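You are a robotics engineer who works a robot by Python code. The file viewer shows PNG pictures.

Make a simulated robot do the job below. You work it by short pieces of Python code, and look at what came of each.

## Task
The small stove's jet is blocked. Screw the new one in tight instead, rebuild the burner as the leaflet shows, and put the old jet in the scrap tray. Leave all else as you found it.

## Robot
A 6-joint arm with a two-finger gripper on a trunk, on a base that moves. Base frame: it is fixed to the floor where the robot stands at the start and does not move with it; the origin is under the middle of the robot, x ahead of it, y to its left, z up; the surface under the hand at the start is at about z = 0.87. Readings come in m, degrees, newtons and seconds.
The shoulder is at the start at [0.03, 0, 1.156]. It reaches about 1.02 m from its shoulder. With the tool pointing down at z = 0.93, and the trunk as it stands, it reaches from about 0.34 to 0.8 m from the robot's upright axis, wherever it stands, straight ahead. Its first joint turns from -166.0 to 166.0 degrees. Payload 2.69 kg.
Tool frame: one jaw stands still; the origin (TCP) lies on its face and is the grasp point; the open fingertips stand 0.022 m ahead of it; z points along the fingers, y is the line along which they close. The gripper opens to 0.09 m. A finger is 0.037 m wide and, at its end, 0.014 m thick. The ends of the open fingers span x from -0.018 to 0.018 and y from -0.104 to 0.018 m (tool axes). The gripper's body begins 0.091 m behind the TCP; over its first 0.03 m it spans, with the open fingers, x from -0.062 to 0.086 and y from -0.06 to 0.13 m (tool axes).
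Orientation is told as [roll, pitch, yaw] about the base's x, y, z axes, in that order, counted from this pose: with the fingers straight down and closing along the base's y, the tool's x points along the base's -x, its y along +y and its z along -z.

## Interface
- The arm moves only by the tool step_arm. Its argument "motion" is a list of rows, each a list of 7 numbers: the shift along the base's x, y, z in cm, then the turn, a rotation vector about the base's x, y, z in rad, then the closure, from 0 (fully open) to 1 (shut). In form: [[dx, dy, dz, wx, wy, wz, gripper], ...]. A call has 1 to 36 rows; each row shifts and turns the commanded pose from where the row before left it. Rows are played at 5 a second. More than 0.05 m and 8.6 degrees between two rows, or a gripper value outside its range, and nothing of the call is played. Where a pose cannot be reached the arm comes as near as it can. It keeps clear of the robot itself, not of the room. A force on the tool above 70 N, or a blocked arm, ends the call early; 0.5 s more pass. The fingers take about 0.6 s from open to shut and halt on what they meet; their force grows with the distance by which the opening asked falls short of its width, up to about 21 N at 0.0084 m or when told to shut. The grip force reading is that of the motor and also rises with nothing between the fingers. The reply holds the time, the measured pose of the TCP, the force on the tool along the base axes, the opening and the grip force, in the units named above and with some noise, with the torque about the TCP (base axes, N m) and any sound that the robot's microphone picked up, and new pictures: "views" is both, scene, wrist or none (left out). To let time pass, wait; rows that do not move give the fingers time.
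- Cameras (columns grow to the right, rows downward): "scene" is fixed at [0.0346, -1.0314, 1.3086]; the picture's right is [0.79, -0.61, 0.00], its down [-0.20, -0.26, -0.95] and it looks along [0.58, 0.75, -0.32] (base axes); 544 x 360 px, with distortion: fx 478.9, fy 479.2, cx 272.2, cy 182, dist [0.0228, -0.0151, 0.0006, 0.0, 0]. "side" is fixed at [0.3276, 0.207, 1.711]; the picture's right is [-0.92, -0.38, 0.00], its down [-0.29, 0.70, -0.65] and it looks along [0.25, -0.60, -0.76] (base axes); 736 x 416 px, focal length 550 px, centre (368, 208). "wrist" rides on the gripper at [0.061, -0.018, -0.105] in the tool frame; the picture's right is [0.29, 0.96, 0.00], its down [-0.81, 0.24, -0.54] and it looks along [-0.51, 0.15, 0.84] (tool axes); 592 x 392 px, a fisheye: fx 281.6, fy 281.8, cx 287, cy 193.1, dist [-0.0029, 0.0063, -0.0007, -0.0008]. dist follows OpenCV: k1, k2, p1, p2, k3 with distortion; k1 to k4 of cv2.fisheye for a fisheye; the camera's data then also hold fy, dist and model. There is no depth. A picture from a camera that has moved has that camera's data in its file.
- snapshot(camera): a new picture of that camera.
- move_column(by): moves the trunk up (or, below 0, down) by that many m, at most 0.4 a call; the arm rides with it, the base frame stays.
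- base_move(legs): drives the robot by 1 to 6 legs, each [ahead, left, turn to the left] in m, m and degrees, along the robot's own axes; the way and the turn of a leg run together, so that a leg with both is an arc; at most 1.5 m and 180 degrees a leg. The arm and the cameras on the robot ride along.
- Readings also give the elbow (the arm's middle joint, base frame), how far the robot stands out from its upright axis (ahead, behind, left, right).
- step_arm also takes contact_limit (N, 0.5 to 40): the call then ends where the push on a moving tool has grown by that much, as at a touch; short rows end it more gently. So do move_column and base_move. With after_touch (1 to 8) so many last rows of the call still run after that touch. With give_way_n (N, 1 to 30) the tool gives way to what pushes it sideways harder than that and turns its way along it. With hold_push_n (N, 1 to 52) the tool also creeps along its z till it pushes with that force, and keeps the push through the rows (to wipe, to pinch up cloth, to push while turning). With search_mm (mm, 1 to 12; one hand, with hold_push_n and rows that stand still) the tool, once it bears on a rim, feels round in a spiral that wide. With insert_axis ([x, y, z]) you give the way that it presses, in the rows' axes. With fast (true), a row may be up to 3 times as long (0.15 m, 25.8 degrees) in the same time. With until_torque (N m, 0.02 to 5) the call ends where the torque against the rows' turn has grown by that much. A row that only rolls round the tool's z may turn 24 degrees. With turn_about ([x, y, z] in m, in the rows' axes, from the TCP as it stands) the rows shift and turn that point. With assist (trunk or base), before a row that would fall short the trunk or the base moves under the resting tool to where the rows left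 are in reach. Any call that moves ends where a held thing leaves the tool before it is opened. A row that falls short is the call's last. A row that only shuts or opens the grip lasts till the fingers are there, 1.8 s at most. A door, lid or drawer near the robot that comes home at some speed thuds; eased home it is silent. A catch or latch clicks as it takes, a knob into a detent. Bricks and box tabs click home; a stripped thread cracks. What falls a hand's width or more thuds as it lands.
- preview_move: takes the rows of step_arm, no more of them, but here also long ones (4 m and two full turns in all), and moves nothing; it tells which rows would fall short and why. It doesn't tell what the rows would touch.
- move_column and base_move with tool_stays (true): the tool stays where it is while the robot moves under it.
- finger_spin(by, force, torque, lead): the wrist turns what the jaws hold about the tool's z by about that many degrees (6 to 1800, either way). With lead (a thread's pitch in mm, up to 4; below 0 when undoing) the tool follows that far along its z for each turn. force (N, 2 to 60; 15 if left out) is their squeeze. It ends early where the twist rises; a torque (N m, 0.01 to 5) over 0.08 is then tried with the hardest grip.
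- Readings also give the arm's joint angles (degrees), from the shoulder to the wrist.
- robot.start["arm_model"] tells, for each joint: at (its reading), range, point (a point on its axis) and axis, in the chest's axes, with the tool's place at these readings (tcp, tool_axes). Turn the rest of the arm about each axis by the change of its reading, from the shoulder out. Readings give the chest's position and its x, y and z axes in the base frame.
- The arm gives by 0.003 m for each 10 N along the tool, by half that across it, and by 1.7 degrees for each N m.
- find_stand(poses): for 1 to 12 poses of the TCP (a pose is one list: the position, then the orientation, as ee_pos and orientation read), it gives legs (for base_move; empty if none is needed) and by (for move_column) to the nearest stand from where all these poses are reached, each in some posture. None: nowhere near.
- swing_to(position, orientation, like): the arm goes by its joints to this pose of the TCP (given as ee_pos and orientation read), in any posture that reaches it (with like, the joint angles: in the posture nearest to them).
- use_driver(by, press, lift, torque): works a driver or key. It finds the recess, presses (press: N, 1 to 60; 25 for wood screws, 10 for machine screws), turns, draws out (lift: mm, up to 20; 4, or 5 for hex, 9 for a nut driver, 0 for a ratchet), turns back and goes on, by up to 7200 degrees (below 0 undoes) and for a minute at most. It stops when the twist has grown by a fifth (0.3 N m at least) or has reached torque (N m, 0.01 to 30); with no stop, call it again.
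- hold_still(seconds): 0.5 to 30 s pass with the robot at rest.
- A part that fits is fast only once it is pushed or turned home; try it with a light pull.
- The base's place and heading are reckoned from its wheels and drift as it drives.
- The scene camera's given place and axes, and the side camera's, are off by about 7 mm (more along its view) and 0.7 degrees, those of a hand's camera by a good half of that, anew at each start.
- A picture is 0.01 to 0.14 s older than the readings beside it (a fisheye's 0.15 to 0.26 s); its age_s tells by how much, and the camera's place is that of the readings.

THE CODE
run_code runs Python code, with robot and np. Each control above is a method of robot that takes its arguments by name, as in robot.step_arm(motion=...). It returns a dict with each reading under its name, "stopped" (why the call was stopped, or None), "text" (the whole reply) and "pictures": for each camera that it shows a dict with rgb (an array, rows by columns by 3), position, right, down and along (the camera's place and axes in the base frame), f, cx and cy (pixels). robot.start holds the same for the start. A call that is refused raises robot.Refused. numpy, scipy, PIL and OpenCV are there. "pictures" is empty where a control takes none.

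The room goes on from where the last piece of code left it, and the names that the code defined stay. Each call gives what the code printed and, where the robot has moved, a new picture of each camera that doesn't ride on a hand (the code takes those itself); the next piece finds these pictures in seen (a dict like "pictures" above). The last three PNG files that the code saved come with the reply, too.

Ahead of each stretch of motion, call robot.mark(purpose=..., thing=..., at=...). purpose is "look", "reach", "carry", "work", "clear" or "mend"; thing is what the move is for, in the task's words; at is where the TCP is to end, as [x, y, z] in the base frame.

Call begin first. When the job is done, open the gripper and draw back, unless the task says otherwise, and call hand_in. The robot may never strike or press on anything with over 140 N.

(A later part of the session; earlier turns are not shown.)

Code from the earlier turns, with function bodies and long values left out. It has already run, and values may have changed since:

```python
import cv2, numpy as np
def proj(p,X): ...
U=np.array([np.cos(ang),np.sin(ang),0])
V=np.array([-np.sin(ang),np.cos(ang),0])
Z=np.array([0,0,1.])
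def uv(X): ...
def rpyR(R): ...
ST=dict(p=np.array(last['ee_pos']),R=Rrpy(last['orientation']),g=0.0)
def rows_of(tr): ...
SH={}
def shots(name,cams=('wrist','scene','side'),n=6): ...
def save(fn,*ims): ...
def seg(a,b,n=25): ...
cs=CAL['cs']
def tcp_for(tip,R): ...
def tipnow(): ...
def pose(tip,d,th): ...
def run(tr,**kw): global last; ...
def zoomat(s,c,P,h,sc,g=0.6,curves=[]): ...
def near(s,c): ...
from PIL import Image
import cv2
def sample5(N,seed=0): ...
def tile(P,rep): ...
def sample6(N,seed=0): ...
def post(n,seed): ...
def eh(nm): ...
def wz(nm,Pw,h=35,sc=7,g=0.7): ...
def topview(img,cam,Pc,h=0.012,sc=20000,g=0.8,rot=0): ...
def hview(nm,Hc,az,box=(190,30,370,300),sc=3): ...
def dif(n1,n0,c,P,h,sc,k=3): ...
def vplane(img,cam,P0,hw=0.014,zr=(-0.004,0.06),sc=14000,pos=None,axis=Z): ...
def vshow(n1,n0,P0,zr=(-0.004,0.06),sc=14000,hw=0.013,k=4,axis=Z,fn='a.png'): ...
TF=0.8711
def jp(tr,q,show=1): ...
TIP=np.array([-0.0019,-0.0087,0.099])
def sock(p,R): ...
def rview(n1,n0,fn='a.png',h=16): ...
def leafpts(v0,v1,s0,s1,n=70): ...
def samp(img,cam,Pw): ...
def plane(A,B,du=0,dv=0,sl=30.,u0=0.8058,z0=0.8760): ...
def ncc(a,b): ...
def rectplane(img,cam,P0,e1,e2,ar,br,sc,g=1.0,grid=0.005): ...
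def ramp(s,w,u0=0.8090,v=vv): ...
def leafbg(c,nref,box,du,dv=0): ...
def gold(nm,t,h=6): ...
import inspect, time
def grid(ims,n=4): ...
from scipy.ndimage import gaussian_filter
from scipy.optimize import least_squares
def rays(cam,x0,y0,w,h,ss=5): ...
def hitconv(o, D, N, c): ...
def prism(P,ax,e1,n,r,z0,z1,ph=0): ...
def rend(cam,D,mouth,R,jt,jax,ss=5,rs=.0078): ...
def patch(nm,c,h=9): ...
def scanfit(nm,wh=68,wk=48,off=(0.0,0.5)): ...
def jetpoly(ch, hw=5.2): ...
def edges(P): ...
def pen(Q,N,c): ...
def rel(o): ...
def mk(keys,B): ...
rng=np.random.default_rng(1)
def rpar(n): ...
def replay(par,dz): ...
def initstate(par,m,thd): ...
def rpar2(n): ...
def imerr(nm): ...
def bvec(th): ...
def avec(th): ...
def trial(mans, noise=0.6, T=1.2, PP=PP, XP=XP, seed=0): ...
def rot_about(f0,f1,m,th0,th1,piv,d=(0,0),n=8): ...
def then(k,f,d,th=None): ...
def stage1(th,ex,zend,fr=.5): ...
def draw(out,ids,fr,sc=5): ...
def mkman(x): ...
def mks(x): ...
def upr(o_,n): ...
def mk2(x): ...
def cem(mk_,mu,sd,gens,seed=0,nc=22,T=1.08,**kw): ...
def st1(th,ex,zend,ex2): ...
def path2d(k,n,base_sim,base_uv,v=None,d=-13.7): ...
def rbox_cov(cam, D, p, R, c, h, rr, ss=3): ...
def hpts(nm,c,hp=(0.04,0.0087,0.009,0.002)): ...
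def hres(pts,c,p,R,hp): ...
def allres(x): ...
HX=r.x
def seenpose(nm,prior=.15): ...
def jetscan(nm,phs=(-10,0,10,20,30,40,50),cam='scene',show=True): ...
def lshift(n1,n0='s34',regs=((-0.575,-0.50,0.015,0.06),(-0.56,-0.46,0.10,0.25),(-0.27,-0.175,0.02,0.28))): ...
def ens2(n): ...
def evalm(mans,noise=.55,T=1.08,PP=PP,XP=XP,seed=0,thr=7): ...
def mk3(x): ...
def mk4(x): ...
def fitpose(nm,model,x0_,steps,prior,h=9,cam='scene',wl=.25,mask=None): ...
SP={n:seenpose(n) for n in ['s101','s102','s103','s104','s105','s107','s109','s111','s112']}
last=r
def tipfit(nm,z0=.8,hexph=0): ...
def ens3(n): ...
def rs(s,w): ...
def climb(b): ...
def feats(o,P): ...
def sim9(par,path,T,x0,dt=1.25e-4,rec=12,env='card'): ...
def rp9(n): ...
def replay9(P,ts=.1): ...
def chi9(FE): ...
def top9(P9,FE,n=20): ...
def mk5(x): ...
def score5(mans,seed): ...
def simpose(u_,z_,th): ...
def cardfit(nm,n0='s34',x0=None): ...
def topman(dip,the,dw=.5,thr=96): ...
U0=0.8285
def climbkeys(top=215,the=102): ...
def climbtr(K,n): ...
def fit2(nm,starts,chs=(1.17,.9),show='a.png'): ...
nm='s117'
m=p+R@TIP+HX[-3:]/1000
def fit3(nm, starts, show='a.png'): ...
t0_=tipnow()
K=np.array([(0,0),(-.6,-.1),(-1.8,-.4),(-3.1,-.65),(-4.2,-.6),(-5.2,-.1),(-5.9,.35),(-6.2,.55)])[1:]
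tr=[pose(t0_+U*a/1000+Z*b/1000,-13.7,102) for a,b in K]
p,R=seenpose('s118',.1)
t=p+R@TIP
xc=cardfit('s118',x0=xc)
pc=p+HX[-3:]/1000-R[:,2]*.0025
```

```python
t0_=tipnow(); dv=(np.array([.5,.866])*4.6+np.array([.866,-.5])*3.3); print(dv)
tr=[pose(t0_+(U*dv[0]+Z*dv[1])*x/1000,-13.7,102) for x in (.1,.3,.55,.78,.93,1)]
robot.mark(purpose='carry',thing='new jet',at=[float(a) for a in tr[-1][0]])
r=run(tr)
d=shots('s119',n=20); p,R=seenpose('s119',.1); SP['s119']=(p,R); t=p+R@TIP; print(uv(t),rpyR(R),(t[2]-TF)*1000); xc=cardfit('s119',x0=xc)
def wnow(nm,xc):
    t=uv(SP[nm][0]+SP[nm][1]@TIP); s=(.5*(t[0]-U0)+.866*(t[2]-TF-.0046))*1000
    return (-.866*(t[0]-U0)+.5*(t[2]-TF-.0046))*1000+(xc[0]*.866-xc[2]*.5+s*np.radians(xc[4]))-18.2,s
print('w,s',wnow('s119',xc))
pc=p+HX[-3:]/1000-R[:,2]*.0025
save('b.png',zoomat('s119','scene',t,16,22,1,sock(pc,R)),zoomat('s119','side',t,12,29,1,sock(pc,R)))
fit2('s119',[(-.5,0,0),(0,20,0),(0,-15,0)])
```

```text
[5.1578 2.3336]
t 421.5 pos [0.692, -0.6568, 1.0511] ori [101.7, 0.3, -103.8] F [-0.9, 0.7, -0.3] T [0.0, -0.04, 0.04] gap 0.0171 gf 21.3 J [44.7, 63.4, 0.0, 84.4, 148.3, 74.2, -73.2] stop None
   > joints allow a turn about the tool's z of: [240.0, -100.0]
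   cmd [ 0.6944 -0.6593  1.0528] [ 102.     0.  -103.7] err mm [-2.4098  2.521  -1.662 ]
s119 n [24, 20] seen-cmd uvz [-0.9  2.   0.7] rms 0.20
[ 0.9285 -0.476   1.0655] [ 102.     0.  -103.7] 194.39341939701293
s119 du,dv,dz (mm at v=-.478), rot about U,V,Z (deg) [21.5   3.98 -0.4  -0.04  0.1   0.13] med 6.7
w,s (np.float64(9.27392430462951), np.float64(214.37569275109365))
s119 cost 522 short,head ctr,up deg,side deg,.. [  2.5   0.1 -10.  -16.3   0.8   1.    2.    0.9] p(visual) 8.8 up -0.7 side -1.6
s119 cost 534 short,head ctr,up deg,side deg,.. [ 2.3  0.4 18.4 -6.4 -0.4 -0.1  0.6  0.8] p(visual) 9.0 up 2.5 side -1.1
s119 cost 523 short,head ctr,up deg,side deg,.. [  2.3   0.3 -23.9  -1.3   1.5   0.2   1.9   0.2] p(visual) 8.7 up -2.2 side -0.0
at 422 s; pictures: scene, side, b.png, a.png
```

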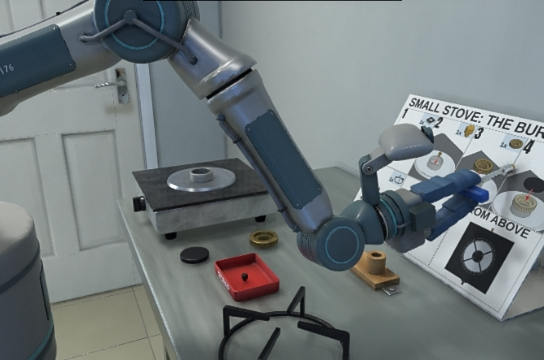

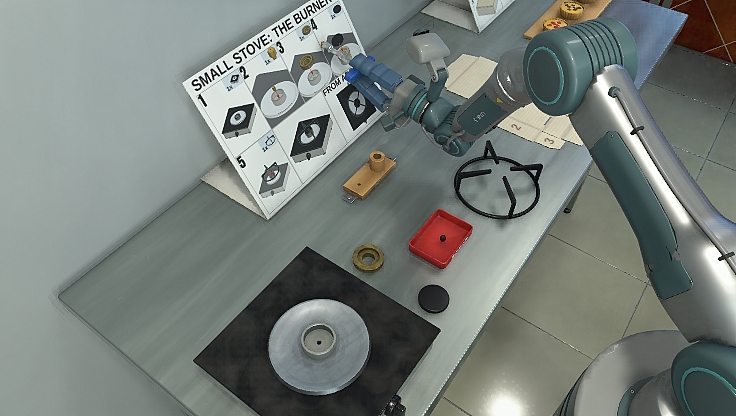

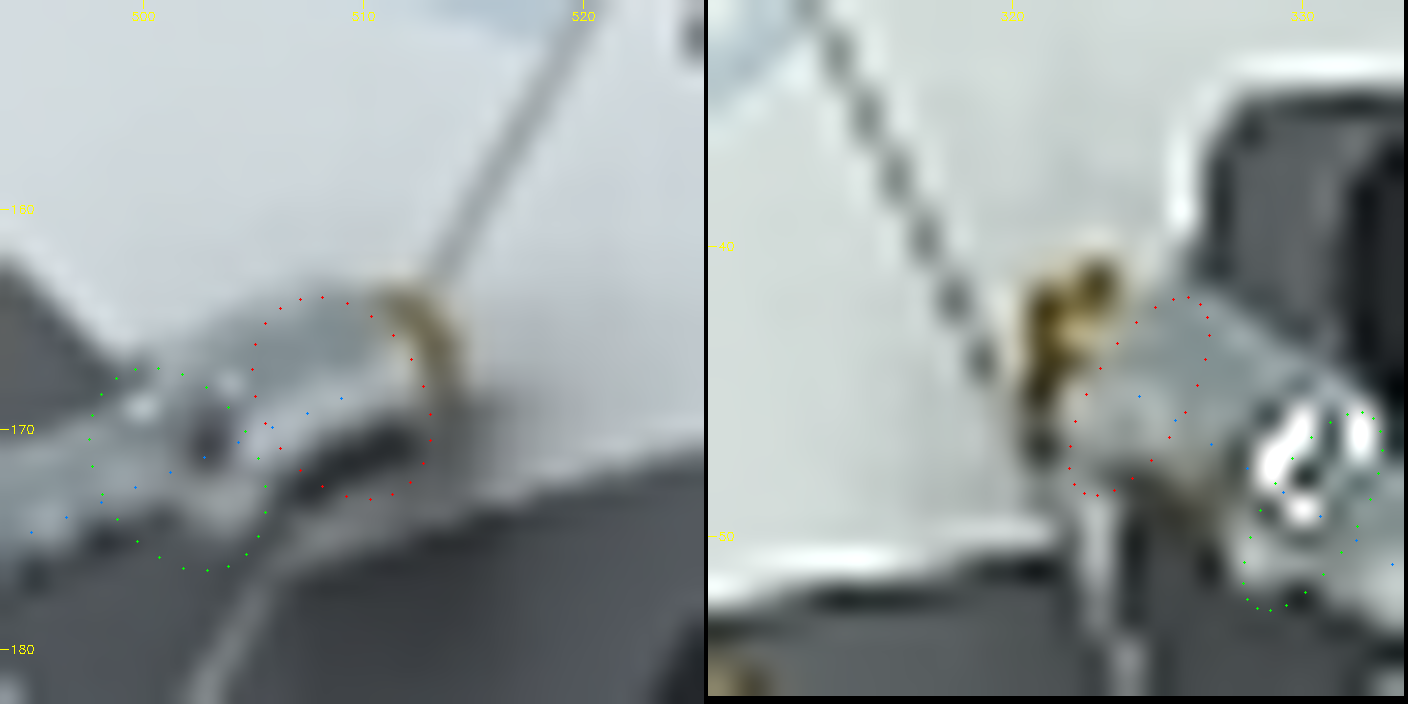

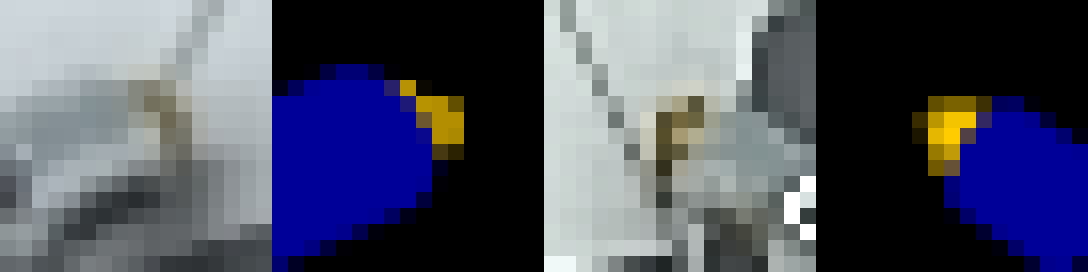

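```python
def rs2(s,w): return (s*.5-w*.866,4.6+s*.866+w*.5)
def rp10(n): return [dict(W=rng.uniform(10.8,12.4),ch=rng.choice([0.25,0.6,1.0]),mus=float(np.exp(rng.uniform(np.log(.1),np.log(.9)))),muc=float(np.exp(rng.uniform(np.log(.1),np.log(.9)))),mut=.5,dep=rng.uniform(5.5,7.3),tc=float(rng.choice([.2,.2,.5])),eh=4.6,u0=0.,w1=rng.uniform(3.5,6),ds=rng.normal(0,1.2),dw=rng.normal(0,.5)) for _ in range(n)]
P10=rp10(700); B=len(P10); G=lambda k:np.array([p[k] for p in P10]); w1=G('w1')
def pth(K):
    ts=np.array([k[0] for k in K]); A=np.array([np.stack([np.broadcast_to(a,(B,)) for a in (*rs2(k[1],k[2]),k[3])],1) for k in K])
    def f(t):
        i=min(np.searchsorted(ts,t,'right')-1,len(ts)-2); x=min((t-ts[i])/(ts[i+1]-ts[i]),1); x=x*x*(3-2*x)*.6+.4*x; return A[i]+(A[i+1]-A[i])*x
    return f
w0=13.3-G('dep')+1.0
X0=np.array([[*(np.array(rs2(40,w0[i]))+avec(75)*(13.3-P10[i]['dep']+.1-8.02)),np.radians(75)] for i in range(B)])
t0=time.time(); oA=sim9(P10,pth([(0,40,w0,75),(.08,44,w0-1.5,78),(.3,62,w1,102),(.38,59.5,w1,102)]),.4,X0,rec=4)
e=oA[-1]; P11=[dict(p,u0=e[3][i]) for i,p in enumerate(P10)]; ds,dw=G('ds'),G('dw')
oB=sim9(P11,pth([(0,59.5,w1,102),(.3,59.5+1+ds,w1+2.4+dw,102),(.36,59.5+1+ds,w1+2.4+dw,102),(.56,66+ds,w1+.5,102)]),.6,e[1],rec=10); print(time.time()-t0)
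def imcost(nm):
    p,R=SP[nm]; m=p+R@TIP+HX[-3:]/1000; a=R[:,2]; up=R[:,1]; sd=R[:,0]; data=[]
    for c,sg in (('scene',1.17),('side',.9)):
        q=proj(cs[c],m+a*.003)[0]; x0,y0=int(q[0])-7,int(q[1])-7; im=SH[nm][c]['rgb'].astype(float)[y0:y0+14,x0:x0+14]; y=im[...,0]-im[...,2]; L=gaussian_filter(im.mean(-1),1)
        of=HX[6:8] if c=='side' else np.zeros(2); data.append((c,sg,rays(cs[c],x0+of[0],y0+of[1],14,14,3),y+(np.clip(5+L/25,6,13) if c=='scene' else 8)))
    def f(p_,de,ph):
        jax=a*np.cos(np.radians(ph))-up*np.sin(np.radians(ph)); tot=0
        for c,sg,D,y in data:
            H,K,S=rend(cs[c],D,m-a*.0015,R,m+(a*(p_-.5)-up*de)/1000,jax,3); Gm=gaussian_filter(H+.8*K,sg); best=1e9
            for sx in (-.6,0,.6):
                for sy in (-1,-.5,0):
                    g=cv2.warpAffine(Gm,np.float32([[1,0,sx],[0,1,sy]]),(14,14)); k=np.clip((g*y).sum()/((g*g).sum()+1e-9),40,100); best=min(best,((k*g-y)**2).sum()/25)
            tot+=best
        return tot
    return f
S17,S18,S19=[np.array(rel(o)).T for o in (oA[-1],oB[6],oB[-1])]; wc=w1+e[3]*.866
val=np.where((np.hypot(S18[:,0],S18[:,1])<14)&(np.hypot(S19[:,0],S19[:,1])<14))[0]; fs=[imcost(n) for n in ('s117','s118','s119')]
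E=np.array([[f(*S[i]) for f,S in zip(fs,(S17,S18,S19))] for i in val]); o5=np.argsort(E.sum(1)); print(len(val),np.percentile(E.sum(1),[0,10,50,90]).round(0))
for j in o5[:24]: i=val[j]; p=P10[i]; print(E[j].round(0),'W%.1f ch%.1f dep%.1f mus%.2f muc%.2f w%.1f'%(p['W'],p['ch'],p['dep'],p['mus'],p['muc'],wc[i]),S17[i].round(1),S18[i].round(1),S19[i].round(1))
ids=val[o5[:9]]; Image.fromarray(np.vstack([np.hstack([draw(oB,[i],[f],5) for i in ids]) for f in (0,6,-1)])).save('a.png')
```

```text
23.57237720489502
699 [ 678.  767. 1048. 1670.]
[164. 277. 238.] W12.2 ch1.0 dep5.7 mus0.43 muc0.13 w7.3 [  8.2  -1.2 -10.4] [8.2 0.9 0. ] [ 7.8  0.3 -2.5]
[176. 287. 216.] W12.0 ch0.6 dep5.8 mus0.75 muc0.13 w7.3 [ 7.8 -0.3 -4.7] [8.3 0.8 0. ] [ 8.1  0.3 -2.4]
[158. 272. 253.] W12.2 ch0.6 dep5.6 mus0.50 muc0.89 w7.5 [ 8.1 -0.4 -6.1] [8.7 0.9 0. ] [7.9 0.9 0. ]
[163. 288. 233.] W11.9 ch0.6 dep5.5 mus0.40 muc0.51 w7.7 [ 8.1 -0.2 -4.7] [8.3 0.8 0. ] [8.  0.8 0. ]
[157. 282. 247.] W12.4 ch1.0 dep5.5 mus0.69 muc0.38 w7.7 [ 8.2 -0.6 -7.6] [8.8 1.  0. ] [ 7.8  1.  -0. ]
[163. 309. 217.] W12.0 ch0.6 dep5.6 mus0.51 muc0.13 w7.2 [  8.4  -1.7 -12.1] [9.6 0.8 0.1] [ 8.  -0.2 -4.3]
[161. 302. 228.] W11.7 ch0.6 dep5.8 mus0.88 muc0.19 w6.8 [  8.1  -1.6 -10.4] [9.8 1.6 5.6] [ 8.4 -1.1 -8.5]
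[162. 286. 244.] W12.2 ch1.0 dep5.6 mus0.48 muc0.18 w7.4 [ 8.2 -1.1 -9.8] [9.5 1.3 2.7] [ 7.8  0.5 -1.5]
[167. 294. 238.] W12.1 ch0.2 dep5.6 mus0.77 muc0.15 w7.3 [ 8.3 -1.3 -9.5] [9.7 1.5 4.1] [ 8.6 -0.8 -7.3]
[162. 306. 230.] W11.6 ch1.0 dep5.5 mus0.35 muc0.66 w7.5 [ 8.1 -0.7 -6.1] [8.4 0.6 0. ] [7.9 0.6 0. ]
[150. 328. 220.] W11.3 ch0.6 dep5.6 mus0.49 muc0.14 w7.0 [ 8.3 -1.6 -8.6] [8.6 0.5 0. ] [ 8.  -0.2 -3.3]
[157. 295. 247.] W12.1 ch0.2 dep5.6 mus0.58 muc0.38 w7.6 [ 8.1 -0.4 -5.4] [8.6 0.8 0. ] [ 7.9  0.8 -0. ]
[169. 288. 243.] W12.1 ch1.0 dep5.6 mus0.76 muc0.63 w7.7 [ 8.  -0.2 -5.2] [8.5 0.9 0. ] [7.9 0.9 0. ]
[173. 301. 226.] W11.7 ch0.6 dep5.5 mus0.36 muc0.18 w6.8 [  8.5  -2.6 -15.3] [8.  0.6 0. ] [ 7.8 -0.3 -0. ]
[176. 302. 226.] W11.6 ch1.0 dep5.6 mus0.37 muc0.75 w7.4 [ 7.8  0.  -2.8] [8.  0.6 0. ] [8.  0.6 0. ]
[171. 311. 222.] W11.5 ch1.0 dep5.8 mus0.84 muc0.38 w7.3 [ 7.8 -0.7 -5.7] [8.4 0.6 0. ] [ 8.1 -0.1 -3. ]
[161. 307. 246.] W11.8 ch0.6 dep5.6 mus0.53 muc0.29 w7.3 [ 8.  -0.5 -5.6] [8.6 0.7 0. ] [ 7.9  0.7 -0. ]
[162. 311. 241.] W11.5 ch0.6 dep5.7 mus0.43 muc0.35 w7.4 [ 8.  -0.7 -5.9] [8.5 0.6 0. ] [7.8 0.6 0. ]
[160. 309. 246.] W11.7 ch0.2 dep5.7 mus0.67 muc0.36 w7.3 [ 8.1 -0.6 -5.8] [8.7 0.7 0. ] [ 7.8  0.7 -0. ]
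[161. 285. 269.] W12.3 ch1.0 dep5.7 mus0.68 muc0.38 w7.6 [ 8.  -0.4 -6.6] [8.7 1.  0. ] [ 7.7  1.  -0. ]
[162. 322. 232.] W11.4 ch0.6 dep5.5 mus0.52 muc0.70 w7.4 [ 8.2 -1.  -6.7] [8.4 0.5 0. ] [7.9 0.5 0. ]
[176. 307. 235.] W11.8 ch0.6 dep6.0 mus0.86 muc0.20 w6.9 [ 7.8 -1.  -7.8] [8.6 0.7 0. ] [ 8.1 -0.5 -5.5]
[162. 315. 241.] W11.5 ch1.0 dep5.6 mus0.35 muc0.64 w7.2 [ 8.  -0.7 -6.3] [8.5 0.6 0. ] [7.8 0.6 0. ]
[160. 324. 237.] W12.1 ch0.6 dep5.6 mus0.74 muc0.13 w7.0 [  8.4  -2.  -13.8] [10.   0.9  0.1] [  8.7  -1.6 -11.6]
at 422 s; pictures: a.png
```

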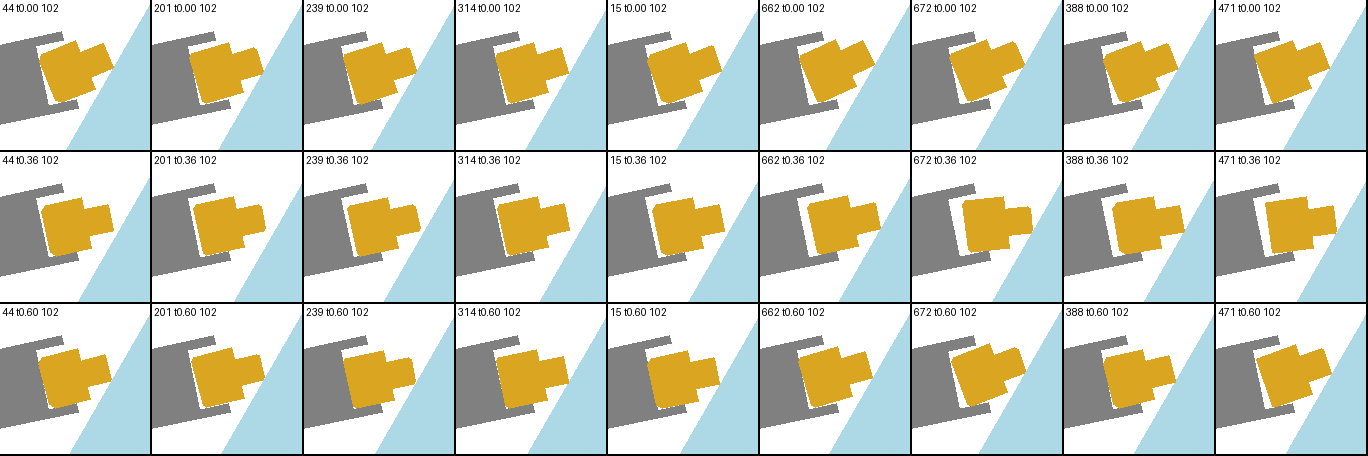

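```python
t=uv(tipnow()); s0=(.5*(t[0]-U0)+.866*(t[2]-TF-.0046))*1000; w0=(-.866*(t[0]-U0)+.5*(t[2]-TF-.0046))*1000; print(s0,w0)
tr=climbtr([(s0,w0,102),(s0+24,7.8,112),(s0+50,8.3,122)],16)
print(robot.preview_move(motion=rows_of(tr))['text'][:300]); Q=jp(tr,np.array(last['joint angles'])[[0,1,3,4,5,6]],3)
for p,R,g in tr[::5]:
    t=p+R@TIP; print('wrist centre',(uv(t-R[:,2]*.267)-[0,0,TF]).round(3))
ok_=abs(Q[:,3]).max()<161 and abs(Q[:,4]).max()<112
if ok_:
    robot.mark(purpose='carry',thing='new jet',at=[float(a) for a in tr[-1][0]])
    r=run(tr,contact_limit=5)
    d=shots('s120',n=20); p,R=seenpose('s120',.1); SP['s120']=(p,R); t=p+R@TIP; print(uv(t),rpyR(R),(t[2]-TF)*1000); xc=cardfit('s120',x0=xc); print(wnow('s120',xc))
    pc=p+HX[-3:]/1000-R[:,2]*.0015
    save('b.png',zoomat('s120','scene',t,16,22,1,sock(pc,R)),zoomat('s120','side',t,12,29,1,sock(pc,R)))
```

```text
214.26675639999996 7.1441340000000935
every row is in reach
0 [ 45.  64.  83. 148.  74. -73.] e0.0 tip uv [ 0.9299 -0.478   1.0657] tilt 102.4 d -13.7
3 [ 44.  67.  80. 150.  78. -73.] e0.0 tip uv [ 0.9345 -0.478   1.0742] tilt 106.5 d -13.7
6 [ 44.  70.  75. 152.  81. -73.] e0.0 tip uv [ 0.9397 -0.478   1.0837] tilt 111.0 d -13.7
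9 [ 43.  73.  71. 153.  83. -73.] e0.0 tip uv [ 0.9449 -0.478   1.0932] tilt 115.3 d -13.7
12 [ 42.  76.  66. 155.  85. -72.] e0.0 tip uv [ 0.9501 -0.478   1.1027] tilt 119.5 d -13.7
15 [ 42.  78.  62. 156.  86. -72.] e0.0 tip uv [ 0.9534 -0.478   1.1087] tilt 122.0 d -13.7
wrist centre [ 0.669 -0.478  0.137]
wrist centre [ 0.686 -0.478  0.12 ]
wrist centre [ 0.708 -0.478  0.105]
wrist centre [ 0.727 -0.478  0.096]
t 425.3 pos [0.726, -0.667, 1.0625] ori [121.5, 0.0, -103.8] F [-0.7, -0.2, -1.7] T [0.0, 0.0, 0.0] gap 0.0171 gf 20.3 J [42.0, 77.2, 0.0, 63.8, 155.9, 86.6, -72.6] stop None
   > joints allow a turn about the tool's z of: [240.0, -100.0]
   cmd [ 0.7275 -0.6674  1.0636] [ 122.     0.  -103.7] err mm [-1.5133  0.3908 -1.121 ]
s120 n [23, 20] seen-cmd uvz [-0.5 -0.1  0.2] rms 0.33
[ 0.9529 -0.4781  1.1089] [ 122.     0.  -103.7] 237.7721512603175
s120 du,dv,dz (mm at v=-.478), rot about U,V,Z (deg) [21.52  4.65 -0.24  0.13  0.13  0.34] med 11.5
(np.float64(9.970594328316455), np.float64(264.13978729168133))
at 425 s; pictures: scene, side, b.png
```

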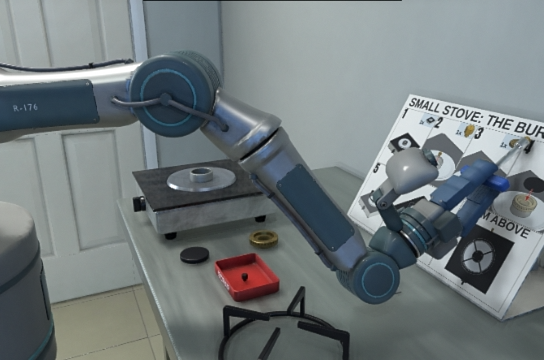

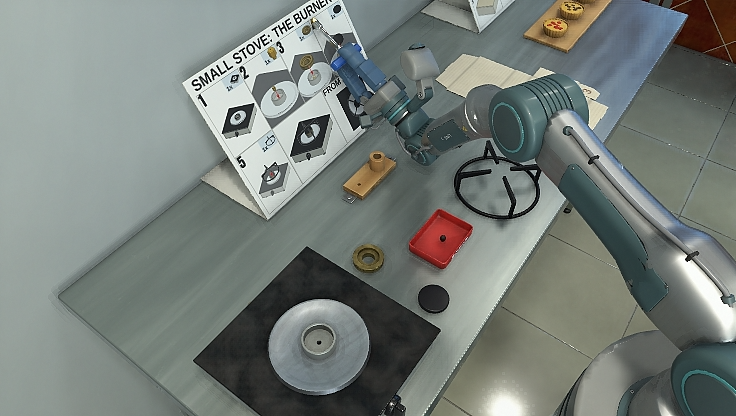

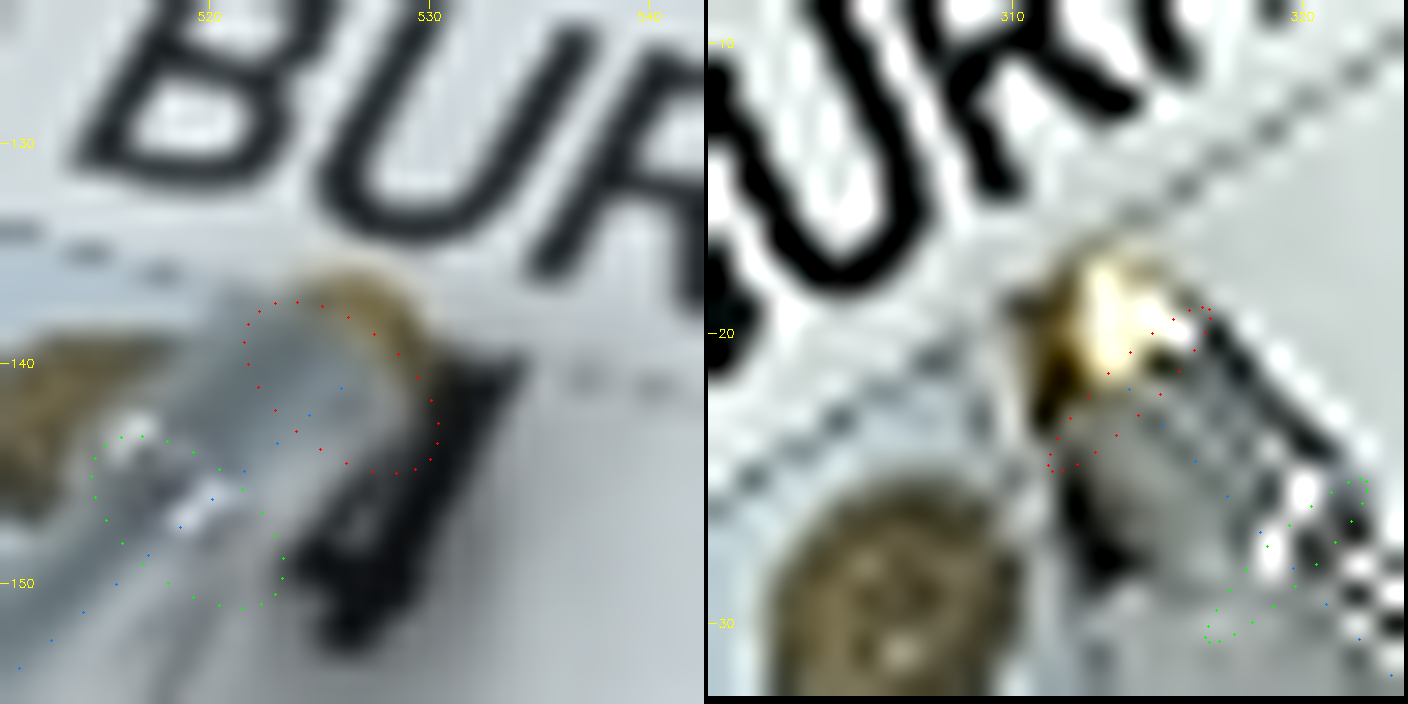

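```python
nm='s120'; p,R=SP[nm]; m=p+R@TIP+HX[-3:]/1000; a=R[:,2]; up=R[:,1]
rows=[]
for c in ('scene','side'):
    q=proj(cs[c],m+a*.003)[0]; x0,y0=int(q[0])-7,int(q[1])-7; im=SH[nm][c]['rgb'].astype(int)
    print(c,q.round(1),np.arange(x0,x0+14))
    for y in range(y0,y0+14): print(y,' '.join('%3d'%a_ for a_ in im[y,x0:x0+14].mean(1)),' | ',' '.join('%3d'%a_ for a_ in (im[y,x0:x0+14,0]-im[y,x0:x0+14,2])))
    for n_,e in (('axis',a),('up',up),('side',R[:,0])): print(n_,(proj(cs[c],m+e*.001)[0]-proj(cs[c],m)[0]).round(2))
    of=HX[6:8] if c=='side' else np.zeros(2); D=rays(cs[c],x0+of[0],y0+of[1],14,14,18); row=[cv2.resize(SH[nm][c]['rgb'][y0:y0+14,x0:x0+14],None,fx=18,fy=18,interpolation=cv2.INTER_NEAREST)]
    for jt,jax in ((m+a*.007-up*.0007,a),(m+a*.0055+up*.0065,a*.5+up*.866),(m-a*.006,-a),(m+a*.005+R[:,0]*-.0065,a*.4-R[:,0]*.917)):
        H,K,S=rend(cs[c],D,m-a*.0015,R,jt,jax,1); row.append((np.dstack([H+K*.7,(H+K*.7)*.8,S*(1-H-K)*.6]).clip(0,1)*255).astype(np.uint8))
    rows.append(np.hstack(row))
Image.fromarray(np.vstack(rows)).save('a.png')
save('b.png',cv2.resize(SH['s120']['wrist']['rgb'],None,fx=2,fy=2,interpolation=cv2.INTER_CUBIC))
```

```text
scene [528.  139.4] [520 521 522 523 524 525 526 527 528 529 530 531 532 533]
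132 108 121 147 208 219 113  37  81 192 218 217 195 102  46  |  -11 -11 -11 -11 -12 -10  -9  -9 -11 -11 -12 -11 -10  -9
133 206 213 213 215 213 148  61  39  87 110 105  85  49 104  |  -13 -12 -13 -12 -12 -11 -10  -9  -9 -10 -10 -10  -9 -10
134 210 207 207 206 208 201 150  79  60  52  53  70 118 200  |  -13 -13 -12 -12 -11  -9  -7  -7  -8  -8  -9 -10 -11 -11
135 207 205 204 203 201 205 201 198 183 154 160 201 208 214  |  -14 -14 -13 -10  -6  -1   3   3  -1  -6 -10 -11 -12 -12
136 187 183 190 193 174 164 149 146 172 195 197 202 202 202  |  -18 -16 -12  -7   1  12  21  22  15   3  -7 -11 -13 -12
137 174 148 148 151 129 106 107 103 116 150 189 191 190 194  |  -20 -17 -14  -8   2  16  32  40  34  17   0  -9 -12 -12
138 160 141 132 126 118 112 118 109  97  99 171 184 184 184  |  -20 -18 -15 -11  -5   6  22  38  41  28   8  -5 -10 -11
139 134 130 118 111 108 115 121 128 104  75 104 131 153 170  |  -16 -17 -16 -15 -13  -8   2  18  32  29  15   0  -8 -10
140 130 117 108 108 111 121 126 126 113  80  73  59  81  93  |  -15 -17 -16 -17 -18 -17 -12   0  16  22  16   3  -6  -8
141 118 110 108 112 122 133 132 128 131  94  58  29  31  37  |  -15 -17 -18 -19 -20 -20 -17  -9   2  12  11   2  -4  -8
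142 109 108 113 123 133 133 121 124 134 104  45  24  25  57  |  -16 -18 -19 -21 -20 -18 -16 -11  -4   3   3  -1  -5  -8
143 107 112 124 134 141 139 134 131 123  88  42  21  32  92  |  -17 -20 -20 -21 -19 -17 -13 -10  -6  -3  -2  -3  -6  -8
144 119 118 134 146 157 156 147 118  86  60  28  20  53 124  |  -19 -20 -21 -19 -16 -14 -11  -8  -6  -5  -4  -5  -6  -8
145 140 127 146 165 171 160 128  79  62  41  19  26  78 136  |  -20 -22 -20 -17 -14 -11  -9  -7  -6  -5  -5  -6  -7  -8
axis [ 0.44 -0.38]
up [-0.15 -0.48]
side [-0.54 -0.14]
side [312.5  20.3] [305 306 307 308 309 310 311 312 313 314 315 316 317 318]
13  69   8 255 103   0 232 232 244 142 213 225 216 217 200  |   -6  -5   0  -5   0  -6  -6  -7  -6  -5  -6  -6  -7  -6
14 198   0 144 242   0 125 230 219 219 211 210 215 150 177  |   -6   0  -6  -5   0  -6  -6  -7  -6  -6  -5  -5  -5  -6
15 255   1  98 255  53  46 224 206 208 207 195 128 218 214  |    0  -1  -6   0  -6  -6  -7  -6  -6  -5  -5  -5  -6  -6
16 255  10  61 247 217 216 206 207 207 144 161 211 206 207  |    0  -6  -6  -7  -7  -7  -6  -4  -1  -1  -3  -6  -7  -6
17  65   0 176 223 204 206 209 160 142 195 197 200 197 206  |   -6   0  -6  -6  -7  -6  -1   9  18  17   7  -3  -7  -7
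18   0 127 234 210 195 210 171  95 243 174 149 195 200 203  |    0  -6  -6  -6  -6  -2  12  31  36  41  22   3  -5  -7
19 194 235 211 202 197  85  54  86 246 245 248 107 186 215  |   -6  -7  -6  -6  -4   6  27  49  25  30  19  10  -4  -6
20 221 216 210 154 172 134  64 119 245 242 244 255  27 215  |   -7  -7  -7  -7  -3  12  39  62  28  38  32   0  -4  -7
21 214 211 106 125 200 163  60  38 218 219  40  88  82  42  |   -9 -10 -11  -9  -3  12  41  61  60  44  22   2  -7  -8
22 158 148 187 171 161 193  37  24 105 125 158 110 121  77  |  -14 -16 -16 -13  -6   8  29  40  35  20   5  -5  -9  -9
23 189 189 176 182 110 216  17 111 112 127  97 167 110 131  |  -18 -20 -19 -15  -9   2  15  18  12   3  -3  -7  -9  -8
24 197 198 189 188 156 179 133  77 114 141 132 107 159 103  |  -17 -14 -13 -12  -9  -3   4   8   6   1  -4  -6  -7  -7
25 161 124 111 125 173 117 156  33  90 129 153 134 112 144  |   -2   3   4   1  -2  -4  -1   5   7   4  -1  -4  -6  -7
26  82  56  48  78  82 163 193   4  52  88 123 135 132 105  |   18  23  21  17  10   1  -3   1   5   5   1  -4  -6  -7
axis [-0.34 -0.37]
up [ 0.17 -0.3 ]
side [-0.32  0.21]
at 425 s; pictures: a.png, b.png
```

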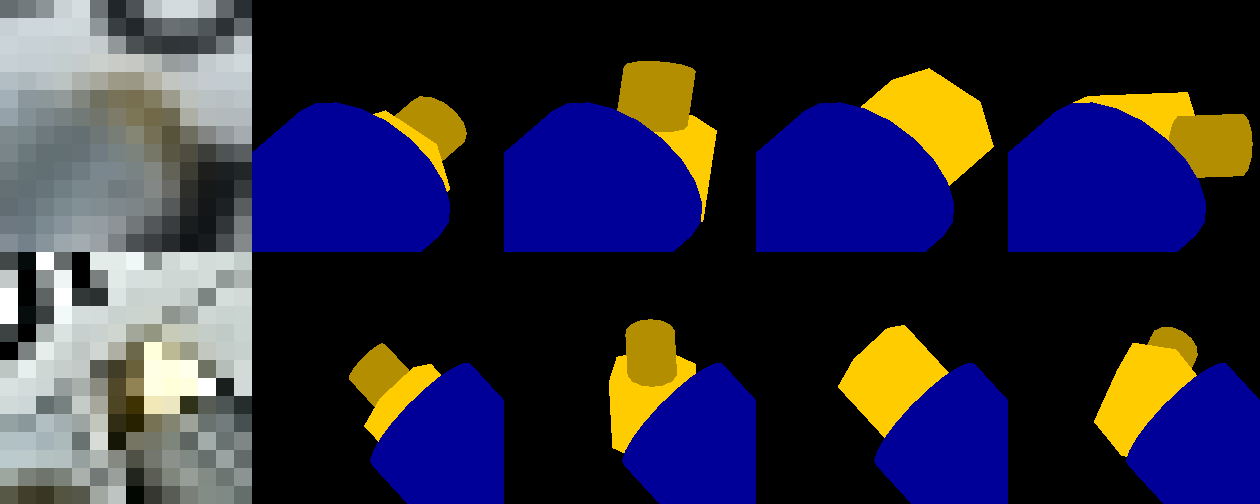

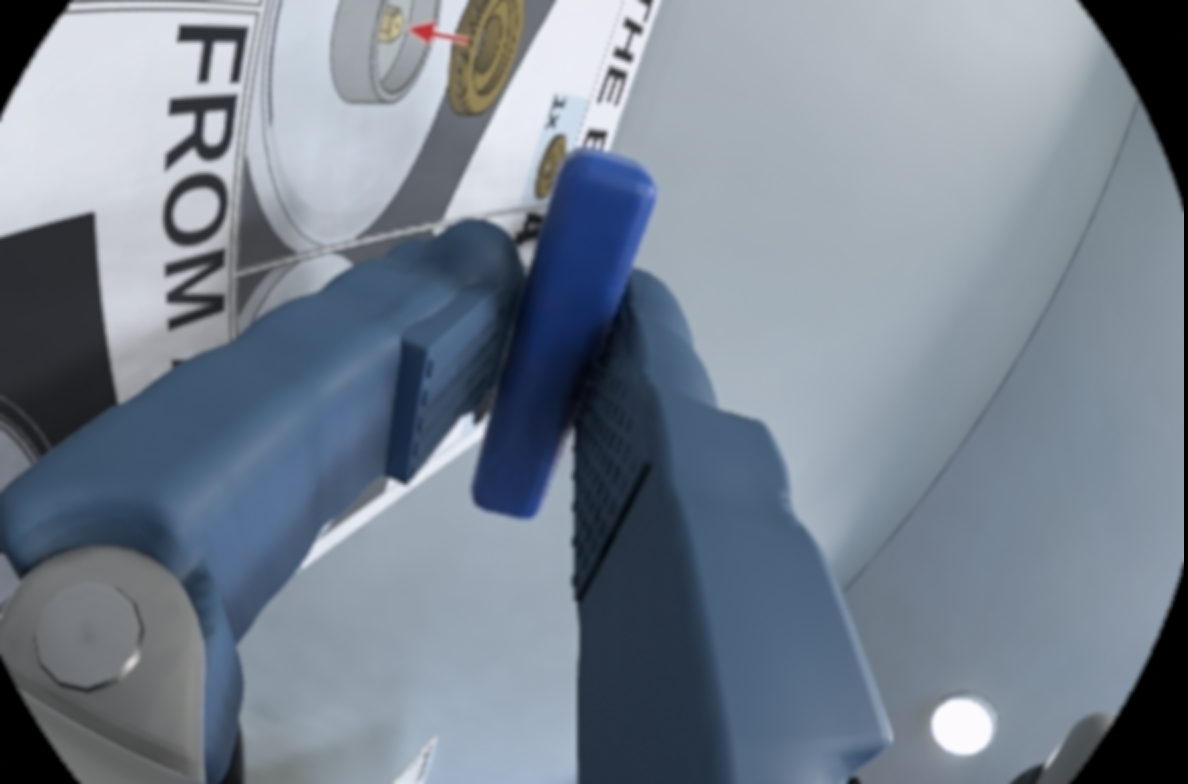

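```python
t=uv(tipnow()); s0=(.5*(t[0]-U0)+.866*(t[2]-TF-.0046))*1000; w0=(-.866*(t[0]-U0)+.5*(t[2]-TF-.0046))*1000
ims=[]
tn=ramp(s0-7,w0+4,U0,-0.498)
for c,h,sc in (('scene',18,19),('side',14,24)):
    pc=tcp_for(tn,ST['R'])+HX[-3:]/1000; ims.append(zoomat('s116',c,tn-V*(0.01 if c=='scene' else 0)*-1,h,sc,1,sock(pc,ST['R'])+[seg(TIP,TIP+[0,0,.008])@ST['R'].T+pc]))
save('a.png',*ims); print(proj(cs['scene'],tn),proj(cs['side'],tn))
```

```text
[[535.1672 146.2831]] [[321.6178  19.7158]]
at 425 s; pictures: a.png
```

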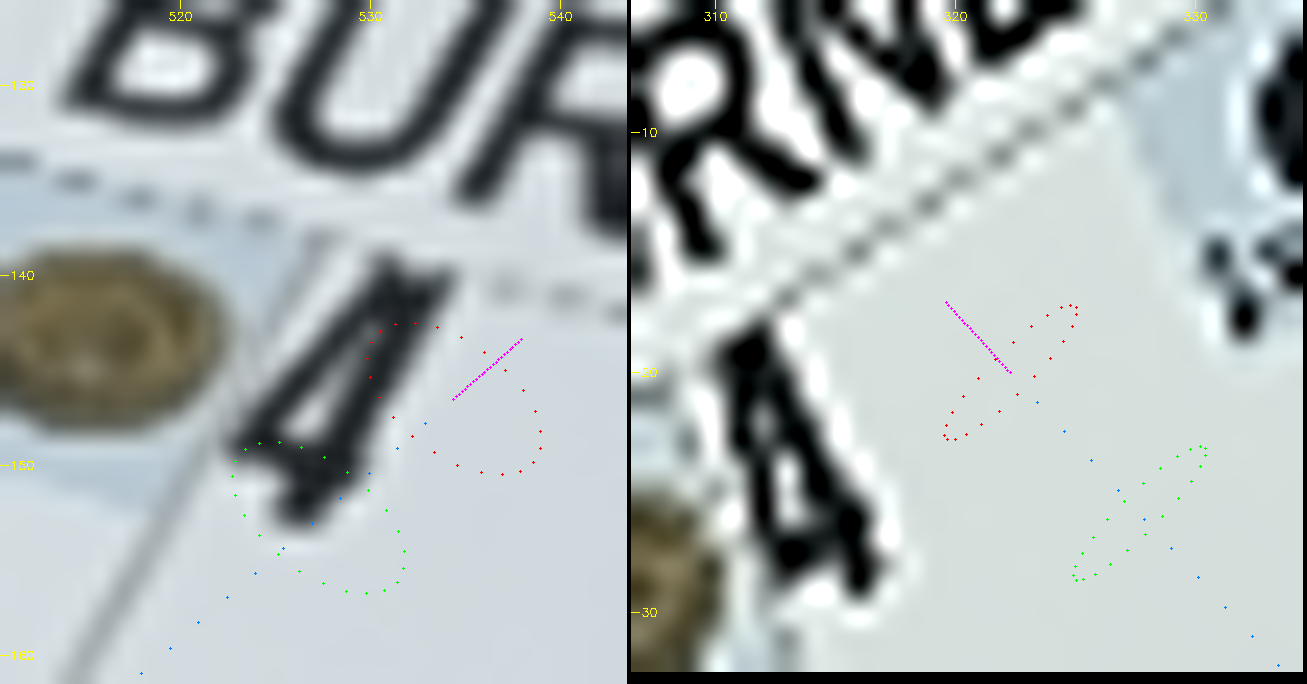

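```python
tn=ramp(s0-8,w0+4,U0,-0.499); t0_=tipnow()
tr=[pose(t0_+(tn-t0_)*x+(-.866*U+.5*Z)*.002*np.sin(np.pi*x),-13.7,122) for x in (.04,.16,.37,.63,.84,.96,1)]
robot.mark(purpose='look',thing='new jet',at=[float(a) for a in tr[-1][0]])
r=run(tr)
d=shots('s121',n=24); p,R=seenpose('s121',.1); SP['s121']=(p,R); t=p+R@TIP
pc=p+HX[-3:]/1000-R[:,2]*.0015
save('b.png',zoomat('s121','scene',t-V*-.008,12,29,1,sock(pc,R)),zoomat('s121','side',t,12,29,1,sock(pc,R)))
nm='s121'; m=t+HX[-3:]/1000; a=R[:,2]
for c in ('scene','side'):
    q=proj(cs[c],m+a*.002)[0]; x0,y0=min(int(q[0])-7,530),int(q[1])-7; im=SH[nm][c]['rgb'].astype(int)
    print(c,q.round(1),np.arange(x0,x0+14))
    for y in range(y0,y0+15): print(y,' '.join('%3d'%a_ for a_ in im[y,x0:x0+14].mean(1)),' | ',' '.join('%3d'%a_ for a_ in (im[y,x0:x0+14,0]-im[y,x0:x0+14,2])))
```

```text
t 426.9 pos [0.7134, -0.6854, 1.059] ori [121.5, -0.1, -103.8] F [0.4, 0.0, 0.2] T [0.0, 0.02, 0.03] gap 0.0171 gf 21.0 J [43.9, 78.2, 0.0, 62.1, 154.4, 86.4, -71.2] stop None
   > joints allow a turn about the tool's z of: [240.0, -100.0]
   cmd [ 0.7153 -0.686   1.0587] [ 122.     0.  -103.7] err mm [-1.8827  0.6242  0.3172]
s121 n [23, 20] seen-cmd uvz [-0.2  0.   1.8] rms 0.33
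scene [535.6 145.4] [528 529 530 531 532 533 534 535 536 537 538 539 540 541]
138 177 204 215 216 217 214 212 211 210 210 210 209 210 197  |  -12 -12 -12 -13 -13 -13 -13 -13 -14 -13 -14 -14 -14 -13
139 200 215 167 134 186 208 205 209 208 206 209 209 210 212  |  -13 -12 -11 -10 -10 -10 -10 -11 -12 -13 -14 -14 -14 -13
140 216 210 129  59 103 117 123 184 196 183 194 207 208 209  |  -12 -11  -8  -6  -4  -1  -1  -4  -7 -10 -12 -13 -13 -13
141 213 146  62  34  43  54  97 164 186 173 185 195 170 180  |  -12 -10  -7  -2   6  14  18  15   6  -3  -9 -12 -13 -12
142 148  73  73  90  96  95 106 114 137 185 204 202 186 193  |  -11 -10  -7  -1  11  26  38  39  29  12  -3 -10 -12 -13
143  88 124 157 149 139 115 106 100 101 127 186 205 204 205  |  -11 -11 -10  -6   4  19  37  49  46  28   7  -7 -12 -13
144 119 149 149 131 120 115 120 111 103  90 154 202 204 203  |  -12 -13 -13 -12  -8   1  18  37  46  37  15  -3 -12 -14
145 141 139 128 112 109 115 125 127 126  84 112 186 196 198  |  -15 -14 -15 -16 -17 -13  -4  14  31  32  18   0 -11 -14
146 135 122 111 108 114 125 132 133 135  97 104 178 189 194  |  -16 -16 -17 -18 -20 -20 -15  -3  12  19  13  -1 -11 -13
147 122 111 110 115 124 132 135 132 135 117 137 184 186 187  |  -16 -17 -19 -20 -21 -20 -17 -11  -2   5   3  -5 -12 -13
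148 110 109 117 126 136 143 151 147 147 142 164 184 181 181  |  -18 -18 -20 -20 -20 -18 -16 -13  -9  -4  -5 -10 -12 -12
149 111 116 126 137 151 161 166 158 148 144 162 177 176 177  |  -17 -20 -21 -20 -18 -16 -14 -12 -10  -9 -10 -11 -12 -12
150 149 129 130 143 164 175 168 153 139 138 153 162 156 157  |  -14 -19 -20 -19 -16 -14 -12 -12 -11 -11 -11 -11 -12 -11
151 167 146 124 149 173 172 153 136 131 133 140 138 134 136  |  -13 -19 -20 -18 -15 -13 -12 -10 -10 -10 -11 -11 -11 -10
152 229 196 146 163 173 157 140 134 132 135 137 133 133 136  |  -15 -19 -19 -16 -13 -12 -11 -10 -10 -10 -10 -10 -10 -10
side [322.2  18.8] [315 316 317 318 319 320 321 322 323 324 325 326 327 328]
11 124  80 230 204 215 216 194 129 215 209 208 210 212 185  |   -7  -6  -7  -7  -6  -6  -6  -5  -5  -6  -6  -8 -12 -18
12 244 230 217 209 215 147 179 211 205 203 204 204 208 202  |   -7  -7  -7  -6  -6  -6  -6  -6  -6  -7  -6  -7 -10 -16
13 228 217 217 197 131 221 206 198 198 203 203 205 206 208  |   -7  -7  -6  -6  -6  -6  -6  -7  -6  -6  -7  -7  -8 -13
14 219 223 151 174 214 207 195 188 195 194 194 199 200 204  |   -6  -6  -6  -6  -6  -6  -7  -5  -5  -5  -7  -6  -7 -10
15 206 131 218 205 200 199 197 196 191 193 194 197 203 204  |   -6  -6  -6  -7  -7  -6  -1   6   9   4  -3  -6  -7  -9
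16 180 223 208 198 193 193 205 113 201 148 180 190 200 200  |   -6  -7  -6  -7  -7   0  15  30  36  26  10  -2  -7  -7
17 211 213 209 194 204 221  40 240 240 242 230 184 206 202  |   -7  -7  -8  -8  -3  13  40  43  45  38  22  -1  -8  -8
18 211 202 197 194 215  88  57 231 238 224 129 101 186 209  |   -7  -8  -8  -6   1  24  60  70  51  46  14  -7 -12 -10
19 209 209 199 200 216  91  31 229 218  91  97 136 113 210  |   -7  -8  -8  -7   3  26  51  69  57  26  -1 -16 -16 -12
20 213 206 200 184 213  93  30  85  87 159 115 120 126 112  |   -7  -7  -7  -6   2  19  38  41  26   5 -10 -16 -17 -16
21 221 204 199 190 192 118  61 128 110  95 194 111 120 120  |   -6  -7  -8  -7  -2   8  17  14   4  -5 -10 -13 -15 -16
22 244 199 195 190 196 185  99 142  49  74  93 207 109 127  |   -6  -7  -7  -7  -6  -1   4   4  -1  -5  -8 -10 -12 -13
23 213 209 194 191 190 171 142 126 125  97 108  90 204 105  |   -6  -7  -7  -8  -7  -5  -2  -1  -3  -7 -10 -10 -10 -11
24  91 233 194 188 180 160 172 149 156 136 119  85  87 168  |   -7  -7  -8  -7  -7  -7  -5  -4  -6  -8 -11 -11 -11 -10
25  26 130 211 187 175 164 157 142 149 170 176 137 135 142  |   -5  -6  -7  -8  -6  -7  -7  -6  -7  -9 -11 -11 -11 -11
at 427 s; pictures: scene, side, b.png
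```

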